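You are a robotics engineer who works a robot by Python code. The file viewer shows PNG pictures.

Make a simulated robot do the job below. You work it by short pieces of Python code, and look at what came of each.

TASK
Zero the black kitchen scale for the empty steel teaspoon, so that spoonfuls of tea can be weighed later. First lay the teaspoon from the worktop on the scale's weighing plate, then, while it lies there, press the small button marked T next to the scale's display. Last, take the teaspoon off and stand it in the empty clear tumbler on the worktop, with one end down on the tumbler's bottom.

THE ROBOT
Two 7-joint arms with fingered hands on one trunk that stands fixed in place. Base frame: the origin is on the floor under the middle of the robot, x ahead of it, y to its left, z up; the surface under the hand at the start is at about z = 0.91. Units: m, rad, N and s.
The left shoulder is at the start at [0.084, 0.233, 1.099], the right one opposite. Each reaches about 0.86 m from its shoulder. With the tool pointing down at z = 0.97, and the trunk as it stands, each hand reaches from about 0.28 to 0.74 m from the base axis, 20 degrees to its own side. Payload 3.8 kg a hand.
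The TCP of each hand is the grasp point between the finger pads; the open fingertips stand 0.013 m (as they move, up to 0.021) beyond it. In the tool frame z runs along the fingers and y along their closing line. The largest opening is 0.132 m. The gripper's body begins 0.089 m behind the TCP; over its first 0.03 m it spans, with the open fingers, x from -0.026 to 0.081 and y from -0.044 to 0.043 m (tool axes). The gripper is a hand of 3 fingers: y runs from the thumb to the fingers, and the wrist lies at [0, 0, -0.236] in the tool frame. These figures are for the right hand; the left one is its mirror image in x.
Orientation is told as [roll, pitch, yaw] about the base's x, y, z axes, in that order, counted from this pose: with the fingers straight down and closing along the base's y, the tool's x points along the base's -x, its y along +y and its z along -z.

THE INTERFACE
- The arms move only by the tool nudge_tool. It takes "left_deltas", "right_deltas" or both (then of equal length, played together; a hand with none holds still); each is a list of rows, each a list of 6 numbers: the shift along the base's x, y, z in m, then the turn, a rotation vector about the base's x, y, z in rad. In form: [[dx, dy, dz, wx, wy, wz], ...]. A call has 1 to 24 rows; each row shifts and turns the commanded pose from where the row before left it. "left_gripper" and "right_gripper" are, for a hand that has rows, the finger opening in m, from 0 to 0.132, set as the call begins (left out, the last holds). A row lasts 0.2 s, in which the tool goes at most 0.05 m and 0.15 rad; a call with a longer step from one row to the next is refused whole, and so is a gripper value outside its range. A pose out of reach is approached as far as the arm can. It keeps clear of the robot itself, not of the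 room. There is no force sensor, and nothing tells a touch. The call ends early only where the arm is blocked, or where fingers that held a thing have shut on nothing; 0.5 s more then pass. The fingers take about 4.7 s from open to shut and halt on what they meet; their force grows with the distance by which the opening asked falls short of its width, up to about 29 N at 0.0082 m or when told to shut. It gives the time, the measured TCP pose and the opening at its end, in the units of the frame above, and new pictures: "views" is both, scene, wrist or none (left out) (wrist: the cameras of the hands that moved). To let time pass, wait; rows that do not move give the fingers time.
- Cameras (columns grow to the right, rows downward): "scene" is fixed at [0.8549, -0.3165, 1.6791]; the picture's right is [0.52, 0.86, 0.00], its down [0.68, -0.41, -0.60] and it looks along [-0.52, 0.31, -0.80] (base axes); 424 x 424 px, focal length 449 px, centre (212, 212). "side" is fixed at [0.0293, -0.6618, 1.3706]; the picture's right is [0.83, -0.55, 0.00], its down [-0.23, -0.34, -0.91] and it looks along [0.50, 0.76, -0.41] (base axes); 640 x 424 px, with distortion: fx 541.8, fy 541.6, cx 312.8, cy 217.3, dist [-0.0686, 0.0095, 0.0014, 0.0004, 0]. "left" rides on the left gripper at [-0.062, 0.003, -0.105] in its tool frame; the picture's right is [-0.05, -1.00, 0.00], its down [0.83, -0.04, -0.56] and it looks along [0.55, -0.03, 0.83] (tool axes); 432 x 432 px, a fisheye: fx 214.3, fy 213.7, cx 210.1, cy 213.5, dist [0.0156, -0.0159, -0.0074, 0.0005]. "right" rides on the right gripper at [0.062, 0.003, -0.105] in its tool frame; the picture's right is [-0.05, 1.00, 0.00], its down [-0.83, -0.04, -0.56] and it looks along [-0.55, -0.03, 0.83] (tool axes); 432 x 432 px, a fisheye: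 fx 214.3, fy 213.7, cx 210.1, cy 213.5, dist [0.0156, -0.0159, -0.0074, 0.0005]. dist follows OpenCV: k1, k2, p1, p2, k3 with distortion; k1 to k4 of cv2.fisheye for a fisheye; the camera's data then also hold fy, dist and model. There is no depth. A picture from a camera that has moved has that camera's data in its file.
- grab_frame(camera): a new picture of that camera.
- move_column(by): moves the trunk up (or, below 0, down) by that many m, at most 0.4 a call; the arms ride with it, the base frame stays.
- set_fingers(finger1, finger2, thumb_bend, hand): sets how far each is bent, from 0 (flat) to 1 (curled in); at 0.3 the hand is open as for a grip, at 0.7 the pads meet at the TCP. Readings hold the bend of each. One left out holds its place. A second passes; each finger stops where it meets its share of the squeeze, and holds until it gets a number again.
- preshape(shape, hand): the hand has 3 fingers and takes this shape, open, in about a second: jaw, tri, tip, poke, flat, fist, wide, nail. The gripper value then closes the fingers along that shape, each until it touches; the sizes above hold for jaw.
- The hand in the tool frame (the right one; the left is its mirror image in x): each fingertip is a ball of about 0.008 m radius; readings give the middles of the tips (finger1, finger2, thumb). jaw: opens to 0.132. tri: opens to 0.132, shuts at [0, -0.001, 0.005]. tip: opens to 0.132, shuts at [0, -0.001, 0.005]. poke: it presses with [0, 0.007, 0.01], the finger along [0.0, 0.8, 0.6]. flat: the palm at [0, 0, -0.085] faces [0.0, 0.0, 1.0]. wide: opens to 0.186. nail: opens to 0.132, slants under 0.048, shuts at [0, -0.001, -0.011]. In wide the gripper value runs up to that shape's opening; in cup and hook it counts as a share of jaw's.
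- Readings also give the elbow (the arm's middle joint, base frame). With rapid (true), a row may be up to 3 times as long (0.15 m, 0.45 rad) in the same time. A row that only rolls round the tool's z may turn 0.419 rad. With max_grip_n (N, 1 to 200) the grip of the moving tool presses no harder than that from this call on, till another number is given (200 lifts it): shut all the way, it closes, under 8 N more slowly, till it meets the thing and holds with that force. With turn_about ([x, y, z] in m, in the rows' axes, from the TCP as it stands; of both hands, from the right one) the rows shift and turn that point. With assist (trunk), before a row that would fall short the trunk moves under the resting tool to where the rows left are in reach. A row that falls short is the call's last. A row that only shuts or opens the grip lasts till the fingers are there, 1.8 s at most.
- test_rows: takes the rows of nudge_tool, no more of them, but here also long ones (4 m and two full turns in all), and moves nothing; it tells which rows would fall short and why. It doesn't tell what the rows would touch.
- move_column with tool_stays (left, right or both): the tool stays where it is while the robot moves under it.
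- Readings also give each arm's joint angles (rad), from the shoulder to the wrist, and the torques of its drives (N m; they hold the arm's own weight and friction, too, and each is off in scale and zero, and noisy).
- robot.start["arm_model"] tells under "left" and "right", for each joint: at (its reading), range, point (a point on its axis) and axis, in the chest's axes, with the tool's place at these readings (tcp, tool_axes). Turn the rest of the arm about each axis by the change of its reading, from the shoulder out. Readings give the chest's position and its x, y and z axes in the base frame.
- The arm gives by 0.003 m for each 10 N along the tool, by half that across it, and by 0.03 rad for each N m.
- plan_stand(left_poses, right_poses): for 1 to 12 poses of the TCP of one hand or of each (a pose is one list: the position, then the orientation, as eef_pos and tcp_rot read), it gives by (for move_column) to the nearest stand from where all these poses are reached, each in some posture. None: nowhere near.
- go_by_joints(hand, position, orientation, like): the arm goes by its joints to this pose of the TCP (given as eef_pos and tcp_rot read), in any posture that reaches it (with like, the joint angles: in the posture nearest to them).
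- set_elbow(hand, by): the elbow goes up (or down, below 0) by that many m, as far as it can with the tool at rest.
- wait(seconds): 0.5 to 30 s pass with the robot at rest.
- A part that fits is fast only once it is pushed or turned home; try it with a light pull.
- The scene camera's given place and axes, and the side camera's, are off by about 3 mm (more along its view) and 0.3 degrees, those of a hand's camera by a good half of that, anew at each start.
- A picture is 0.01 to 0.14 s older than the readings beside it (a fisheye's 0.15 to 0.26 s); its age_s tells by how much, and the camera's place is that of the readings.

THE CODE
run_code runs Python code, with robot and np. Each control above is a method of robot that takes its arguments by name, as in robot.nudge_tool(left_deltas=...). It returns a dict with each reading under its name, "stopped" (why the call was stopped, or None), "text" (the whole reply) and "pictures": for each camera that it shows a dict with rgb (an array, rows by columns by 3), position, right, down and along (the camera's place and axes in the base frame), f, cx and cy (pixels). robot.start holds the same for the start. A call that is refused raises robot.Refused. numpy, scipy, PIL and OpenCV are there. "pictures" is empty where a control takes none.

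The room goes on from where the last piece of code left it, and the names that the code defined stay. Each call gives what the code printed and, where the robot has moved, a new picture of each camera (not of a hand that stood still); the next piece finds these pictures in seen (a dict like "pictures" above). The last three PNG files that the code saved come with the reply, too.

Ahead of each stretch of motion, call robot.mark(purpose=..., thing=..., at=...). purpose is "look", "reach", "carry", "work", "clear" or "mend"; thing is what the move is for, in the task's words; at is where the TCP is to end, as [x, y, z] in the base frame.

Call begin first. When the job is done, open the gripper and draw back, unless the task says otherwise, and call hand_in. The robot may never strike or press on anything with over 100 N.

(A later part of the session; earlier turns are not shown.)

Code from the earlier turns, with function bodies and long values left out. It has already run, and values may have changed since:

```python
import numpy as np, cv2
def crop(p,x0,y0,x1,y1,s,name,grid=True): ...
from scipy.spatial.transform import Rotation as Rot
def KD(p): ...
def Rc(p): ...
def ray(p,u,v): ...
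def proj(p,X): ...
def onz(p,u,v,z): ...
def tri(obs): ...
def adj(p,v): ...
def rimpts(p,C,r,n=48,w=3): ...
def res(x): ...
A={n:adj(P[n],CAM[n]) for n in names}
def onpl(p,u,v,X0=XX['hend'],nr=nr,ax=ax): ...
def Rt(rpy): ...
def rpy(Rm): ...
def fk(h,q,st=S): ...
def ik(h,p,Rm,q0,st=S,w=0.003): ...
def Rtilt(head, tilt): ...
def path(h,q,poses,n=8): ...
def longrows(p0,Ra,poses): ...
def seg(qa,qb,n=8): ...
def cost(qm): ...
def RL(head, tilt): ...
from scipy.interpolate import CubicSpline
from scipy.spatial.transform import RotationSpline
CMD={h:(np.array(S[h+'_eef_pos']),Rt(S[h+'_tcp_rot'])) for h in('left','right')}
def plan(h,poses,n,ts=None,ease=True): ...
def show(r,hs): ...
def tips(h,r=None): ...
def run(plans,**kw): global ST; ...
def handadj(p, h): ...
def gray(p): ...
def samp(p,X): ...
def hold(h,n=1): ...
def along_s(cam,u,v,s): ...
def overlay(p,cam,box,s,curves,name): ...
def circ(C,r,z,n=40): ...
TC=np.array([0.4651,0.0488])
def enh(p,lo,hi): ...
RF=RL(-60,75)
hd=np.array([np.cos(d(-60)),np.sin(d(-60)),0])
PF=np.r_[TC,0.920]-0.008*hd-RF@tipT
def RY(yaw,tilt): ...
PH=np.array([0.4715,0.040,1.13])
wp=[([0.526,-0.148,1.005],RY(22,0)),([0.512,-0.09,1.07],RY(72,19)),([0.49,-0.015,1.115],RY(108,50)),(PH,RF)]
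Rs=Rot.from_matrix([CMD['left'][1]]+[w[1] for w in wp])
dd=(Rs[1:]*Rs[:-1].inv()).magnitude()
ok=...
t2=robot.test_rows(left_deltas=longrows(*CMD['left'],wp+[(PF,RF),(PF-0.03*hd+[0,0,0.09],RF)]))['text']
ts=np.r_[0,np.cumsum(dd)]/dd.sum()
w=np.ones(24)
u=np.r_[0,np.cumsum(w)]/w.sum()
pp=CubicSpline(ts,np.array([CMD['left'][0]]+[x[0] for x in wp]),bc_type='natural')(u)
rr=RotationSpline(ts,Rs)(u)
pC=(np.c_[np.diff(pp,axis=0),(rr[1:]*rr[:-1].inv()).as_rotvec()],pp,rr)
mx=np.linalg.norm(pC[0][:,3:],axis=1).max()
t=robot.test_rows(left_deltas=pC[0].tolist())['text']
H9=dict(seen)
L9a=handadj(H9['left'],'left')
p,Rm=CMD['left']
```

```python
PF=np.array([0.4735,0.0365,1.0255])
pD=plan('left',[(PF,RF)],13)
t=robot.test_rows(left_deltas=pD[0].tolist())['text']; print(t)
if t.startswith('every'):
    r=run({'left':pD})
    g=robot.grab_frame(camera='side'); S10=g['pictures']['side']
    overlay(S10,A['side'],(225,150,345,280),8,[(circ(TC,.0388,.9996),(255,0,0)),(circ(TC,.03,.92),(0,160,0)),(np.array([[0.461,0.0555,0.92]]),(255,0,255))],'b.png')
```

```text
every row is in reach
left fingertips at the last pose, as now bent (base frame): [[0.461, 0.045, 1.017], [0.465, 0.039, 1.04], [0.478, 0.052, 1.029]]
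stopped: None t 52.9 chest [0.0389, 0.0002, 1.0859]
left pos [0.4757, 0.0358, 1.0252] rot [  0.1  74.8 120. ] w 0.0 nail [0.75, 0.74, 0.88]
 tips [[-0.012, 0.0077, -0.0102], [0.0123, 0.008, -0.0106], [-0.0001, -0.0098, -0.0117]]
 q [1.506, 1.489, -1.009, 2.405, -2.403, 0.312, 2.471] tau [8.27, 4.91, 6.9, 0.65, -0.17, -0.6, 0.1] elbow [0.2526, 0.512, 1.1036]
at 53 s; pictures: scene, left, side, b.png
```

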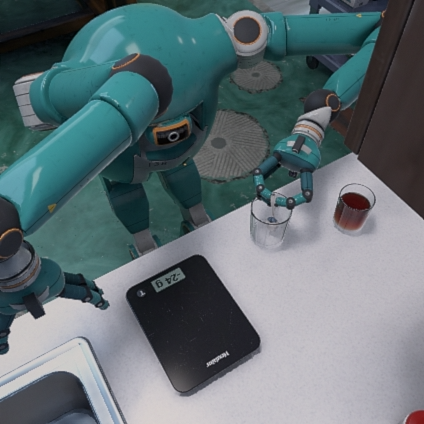

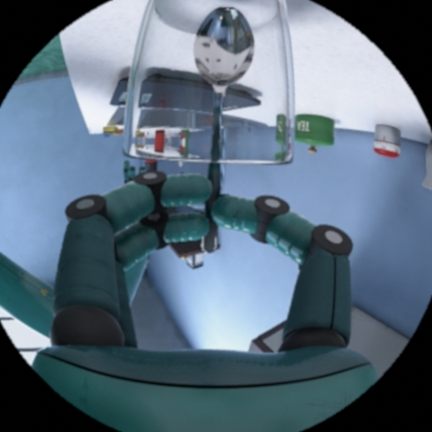

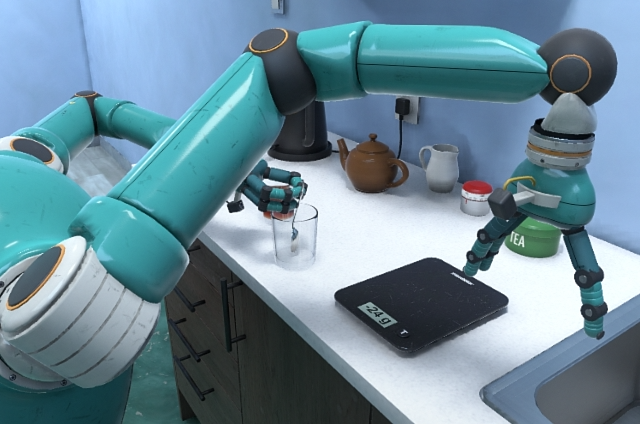

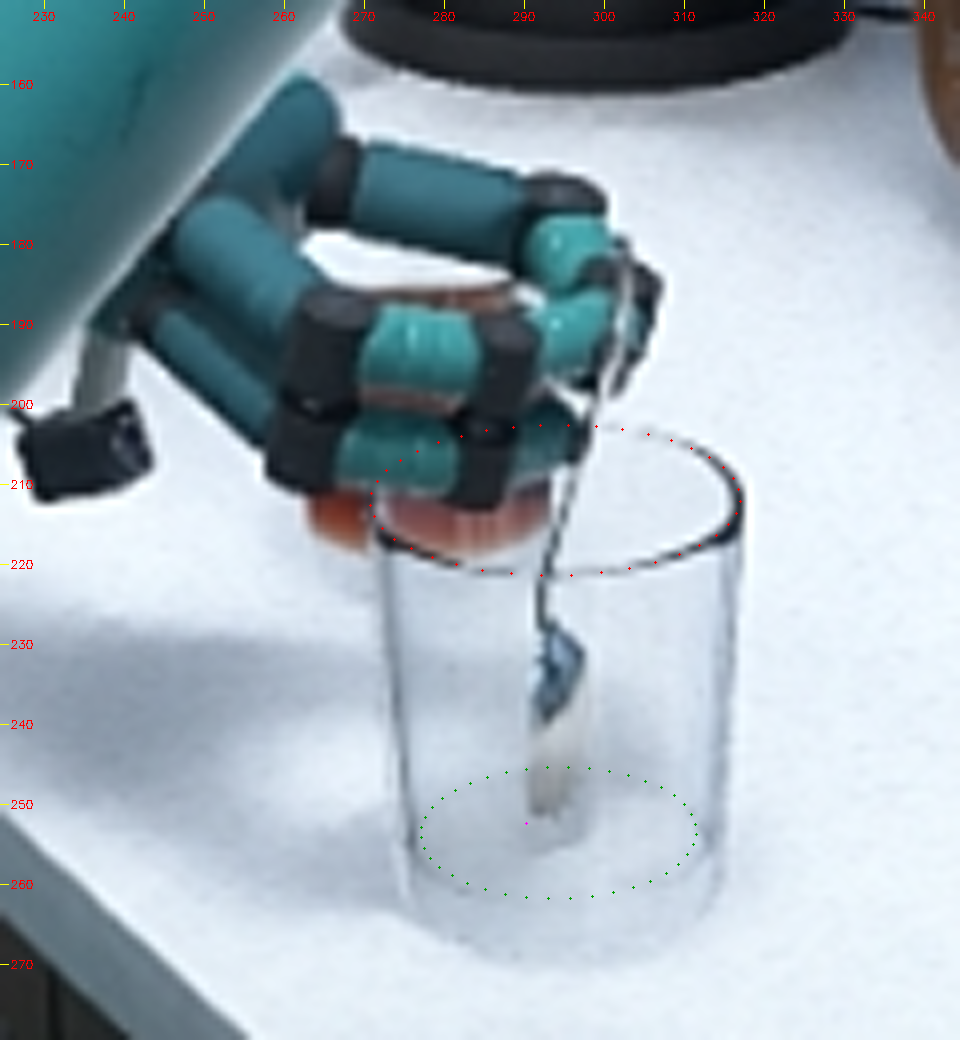

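```python
PE=PF-0.06*hd+[0,0,0.09]
robot.mark(purpose='clear',thing='steel teaspoon',at=list(PE))
r=run({'left':hold('left')},left_gripper=0.03)
g=robot.grab_frame(camera='side'); S11=g['pictures']['side']
overlay(S11,A['side'],(225,150,345,280),8,[(circ(TC,.0388,.9996),(255,0,0)),(circ(TC,.03,.92),(0,160,0))],'b.png')
```

```text
stopped: None t 54.5 chest [0.0388, 0.0002, 1.0859]
left pos [0.4756, 0.0358, 1.0253] rot [  0.   74.9 119.9] w 0.028 nail [0.66, 0.66, 0.49]
 tips [[-0.0117, 0.023, -0.0095], [0.0121, 0.0231, -0.0097], [-0.0004, -0.024, -0.012]]
 q [1.508, 1.489, -1.009, 2.405, -2.403, 0.312, 2.471] tau [8.77, 5.38, 6.7, 0.24, -0.01, -0.55, 0.06] elbow [0.2548, 0.513, 1.1049]
at 55 s; pictures: scene, left, side, b.png
```

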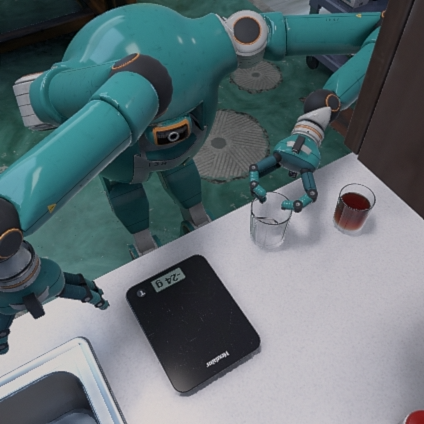

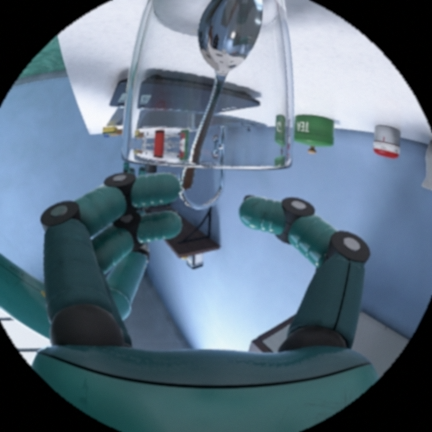

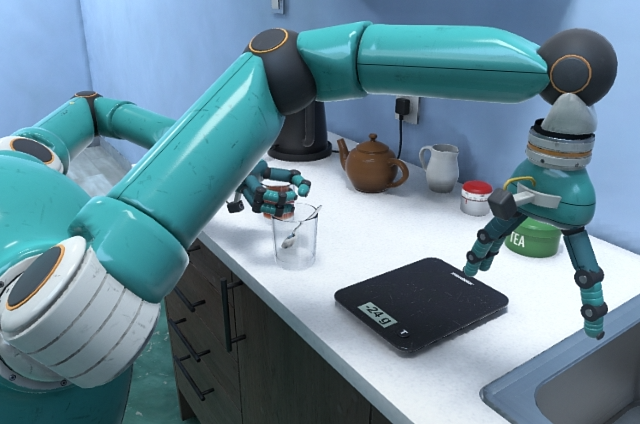

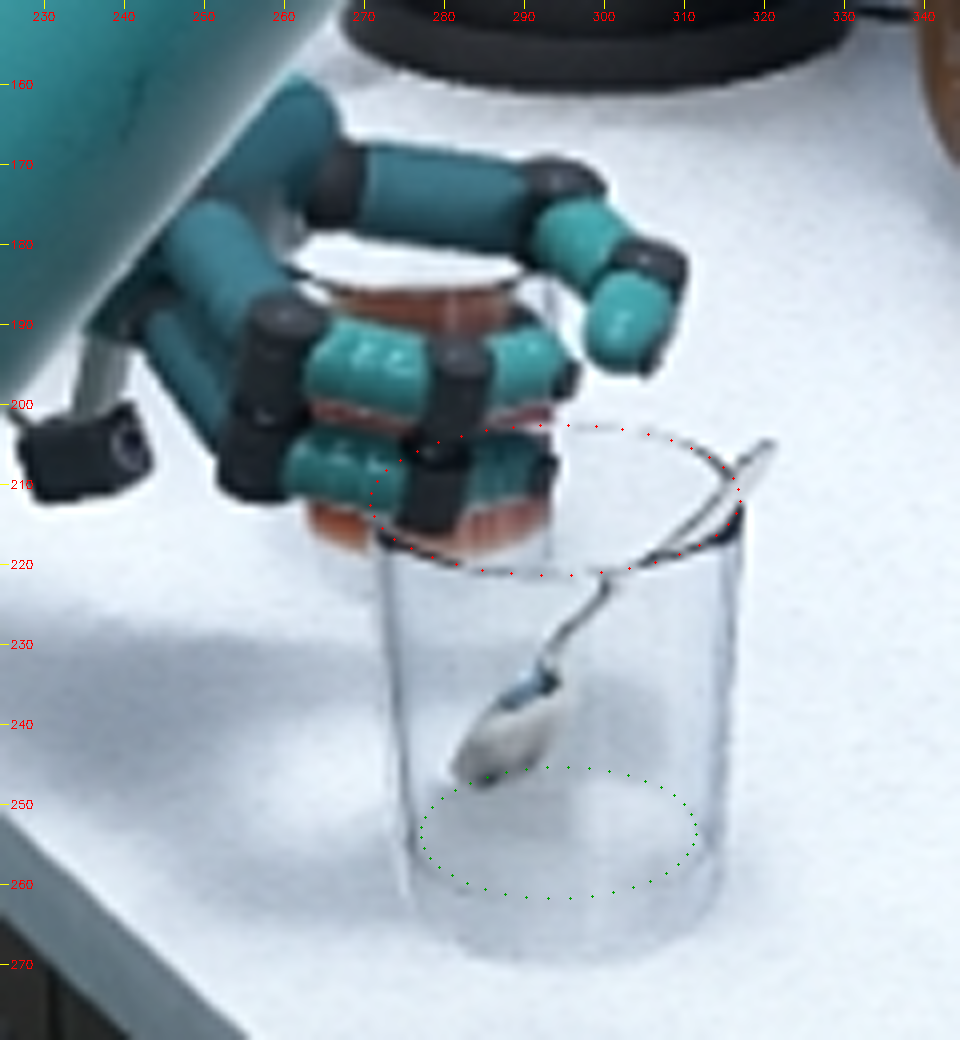

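```python
PE=PF+[0,0.06,0.115]
pE=plan('left',[(PF+[-0.003,0.016,0.055],RF),(PE,RF)],18)
t=robot.test_rows(left_deltas=pE[0].tolist())['text']; print(t)
for p_ in pE[1][::3]:
    c_=p_+RF@[-0.085,0,-0.10]; th=p_+RF@[-0.012,-0.084,-0.04]; print(p_,c_,np.linalg.norm(c_[:2]-[0.524,0.211]).round(3),th)
if t.startswith('every'):
    robot.mark(purpose='clear',thing='steel teaspoon',at=list(PE))
    r=run({'left':pE},left_gripper=0.132,max_grip_n=200)
    S12=robot.grab_frame(camera='side')['pictures']['side']
    overlay(S12,A['side'],(245,165,425,345),5,[(circ(TC,.0388,.9996),(255,0,0)),(circ(TC,.03,.92),(0,160,0))],'b.png')
    C12=robot.grab_frame(camera='scene')['pictures']['scene']
    overlay(C12,A['scene'],(225,175,315,265),9,[(circ(TC,.0388,.9996),(255,0,0)),(circ(TC,.03,.92),(0,160,0))],'a.png')
```

```text
every row is in reach
left fingertips at the last pose, as now bent (base frame): [[0.448, 0.096, 1.132], [0.451, 0.09, 1.155], [0.489, 0.118, 1.144]]
[0.4735 0.0365 1.0255] [0.4142 0.1392 0.9693] 0.131 [0.5254 0.1147 1.0243]
[0.4726 0.0392 1.0382] [0.4133 0.142  0.982 ] 0.13 [0.5245 0.1174 1.037 ]
[0.4711 0.0452 1.0613] [0.4119 0.1479 1.0051] 0.129 [0.523  0.1234 1.0601]
[0.4705 0.0563 1.088 ] [0.4112 0.159  1.0318] 0.124 [0.5223 0.1344 1.0868]
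[0.4713 0.0724 1.1122] [0.412  0.1751 1.056 ] 0.118 [0.5232 0.1506 1.111 ]
[0.4727 0.0878 1.1307] [0.4134 0.1905 1.0745] 0.113 [0.5245 0.166  1.1295]
[0.4735 0.0965 1.1405] [0.4142 0.1992 1.0843] 0.11 [0.5254 0.1747 1.1393]
stopped: None t 58.4 chest [0.0371, -0.0007, 1.0881]
left pos [0.4735, 0.0965, 1.1411] rot [  0.   74.9 119.9] w 0.1318 nail [0.3, 0.3, 0.3]
 tips [[-0.0127, 0.0735, 0.005], [0.0122, 0.0747, 0.0042], [-0.0002, -0.0741, 0.0036]]
 q [1.899, 1.791, -1.131, 2.321, -1.044, 0.291, 1.421] tau [6.45, 2.3, 6.16, -2.2, 0.22, -0.86, 0.0] elbow [0.1758, 0.5306, 1.1839]
at 58 s; pictures: scene, left, side, b.png, a.png
```

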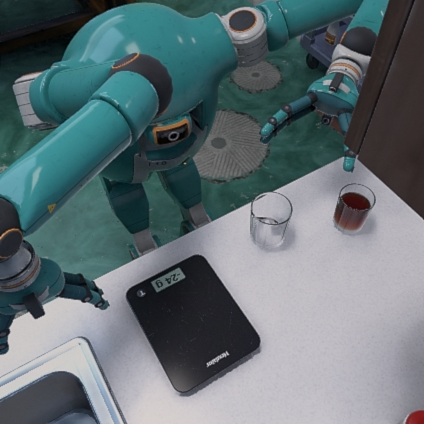

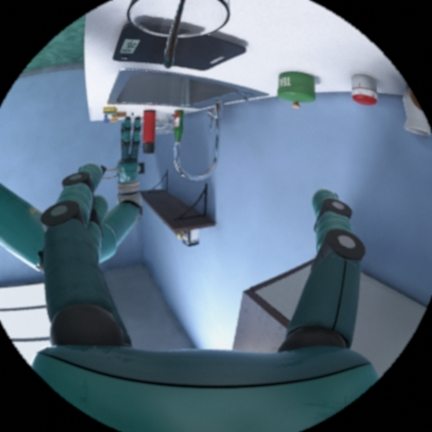

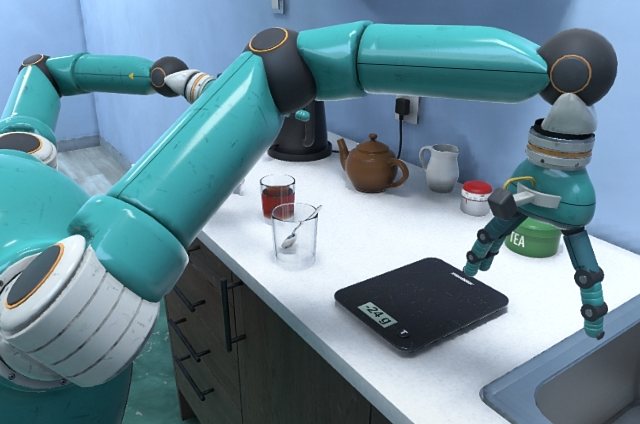

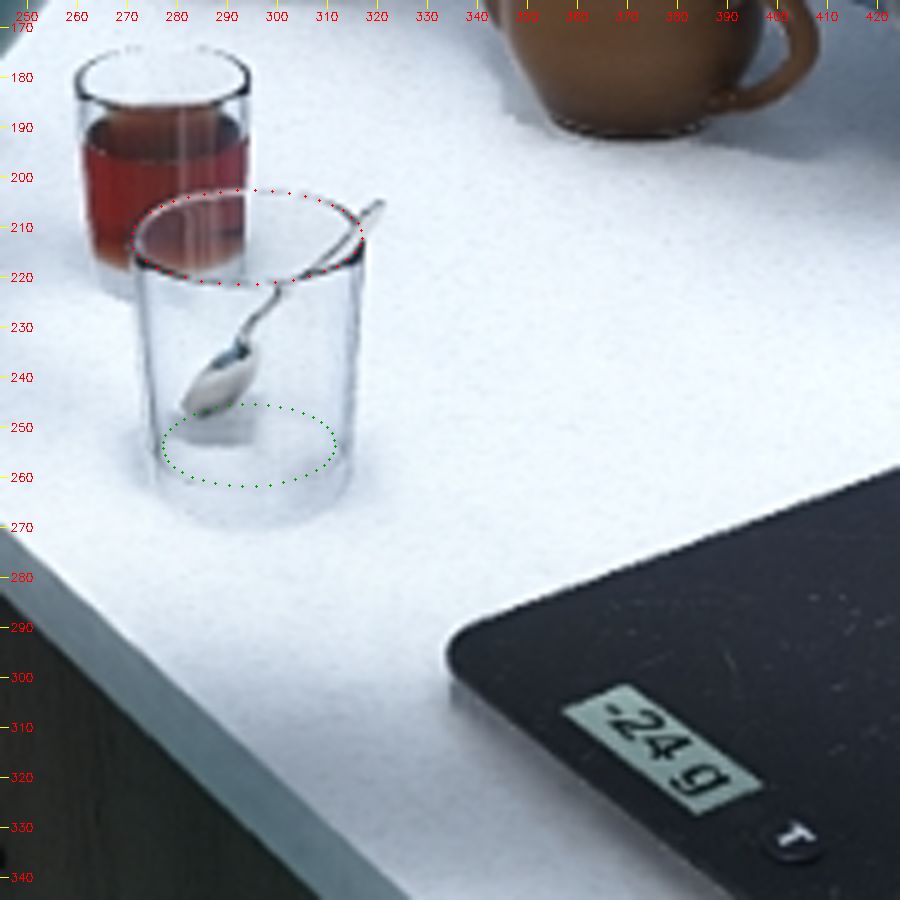

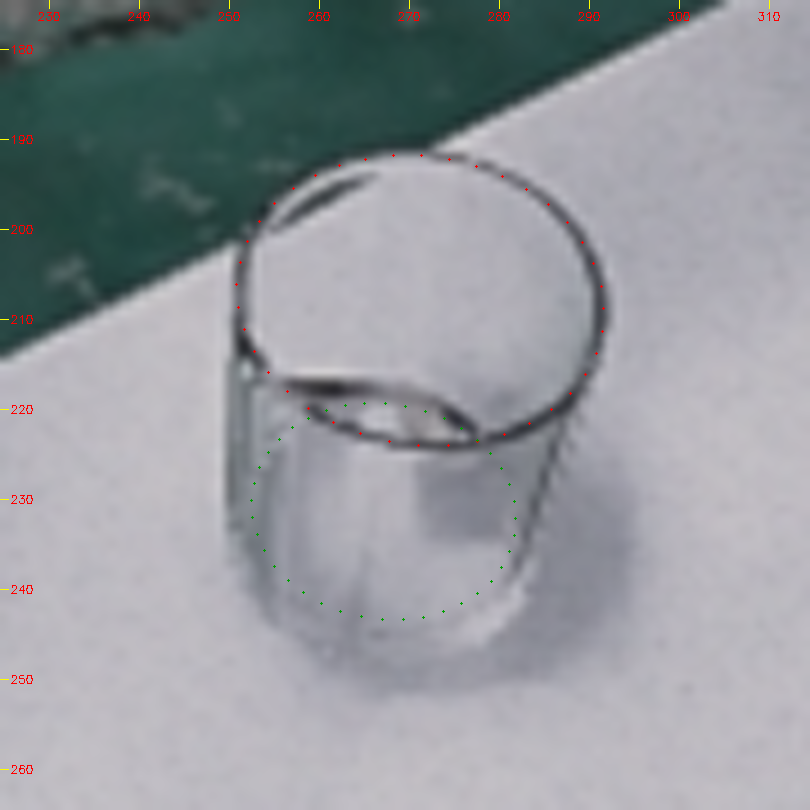

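Request:
hand_in()

```text
Handed in.
```

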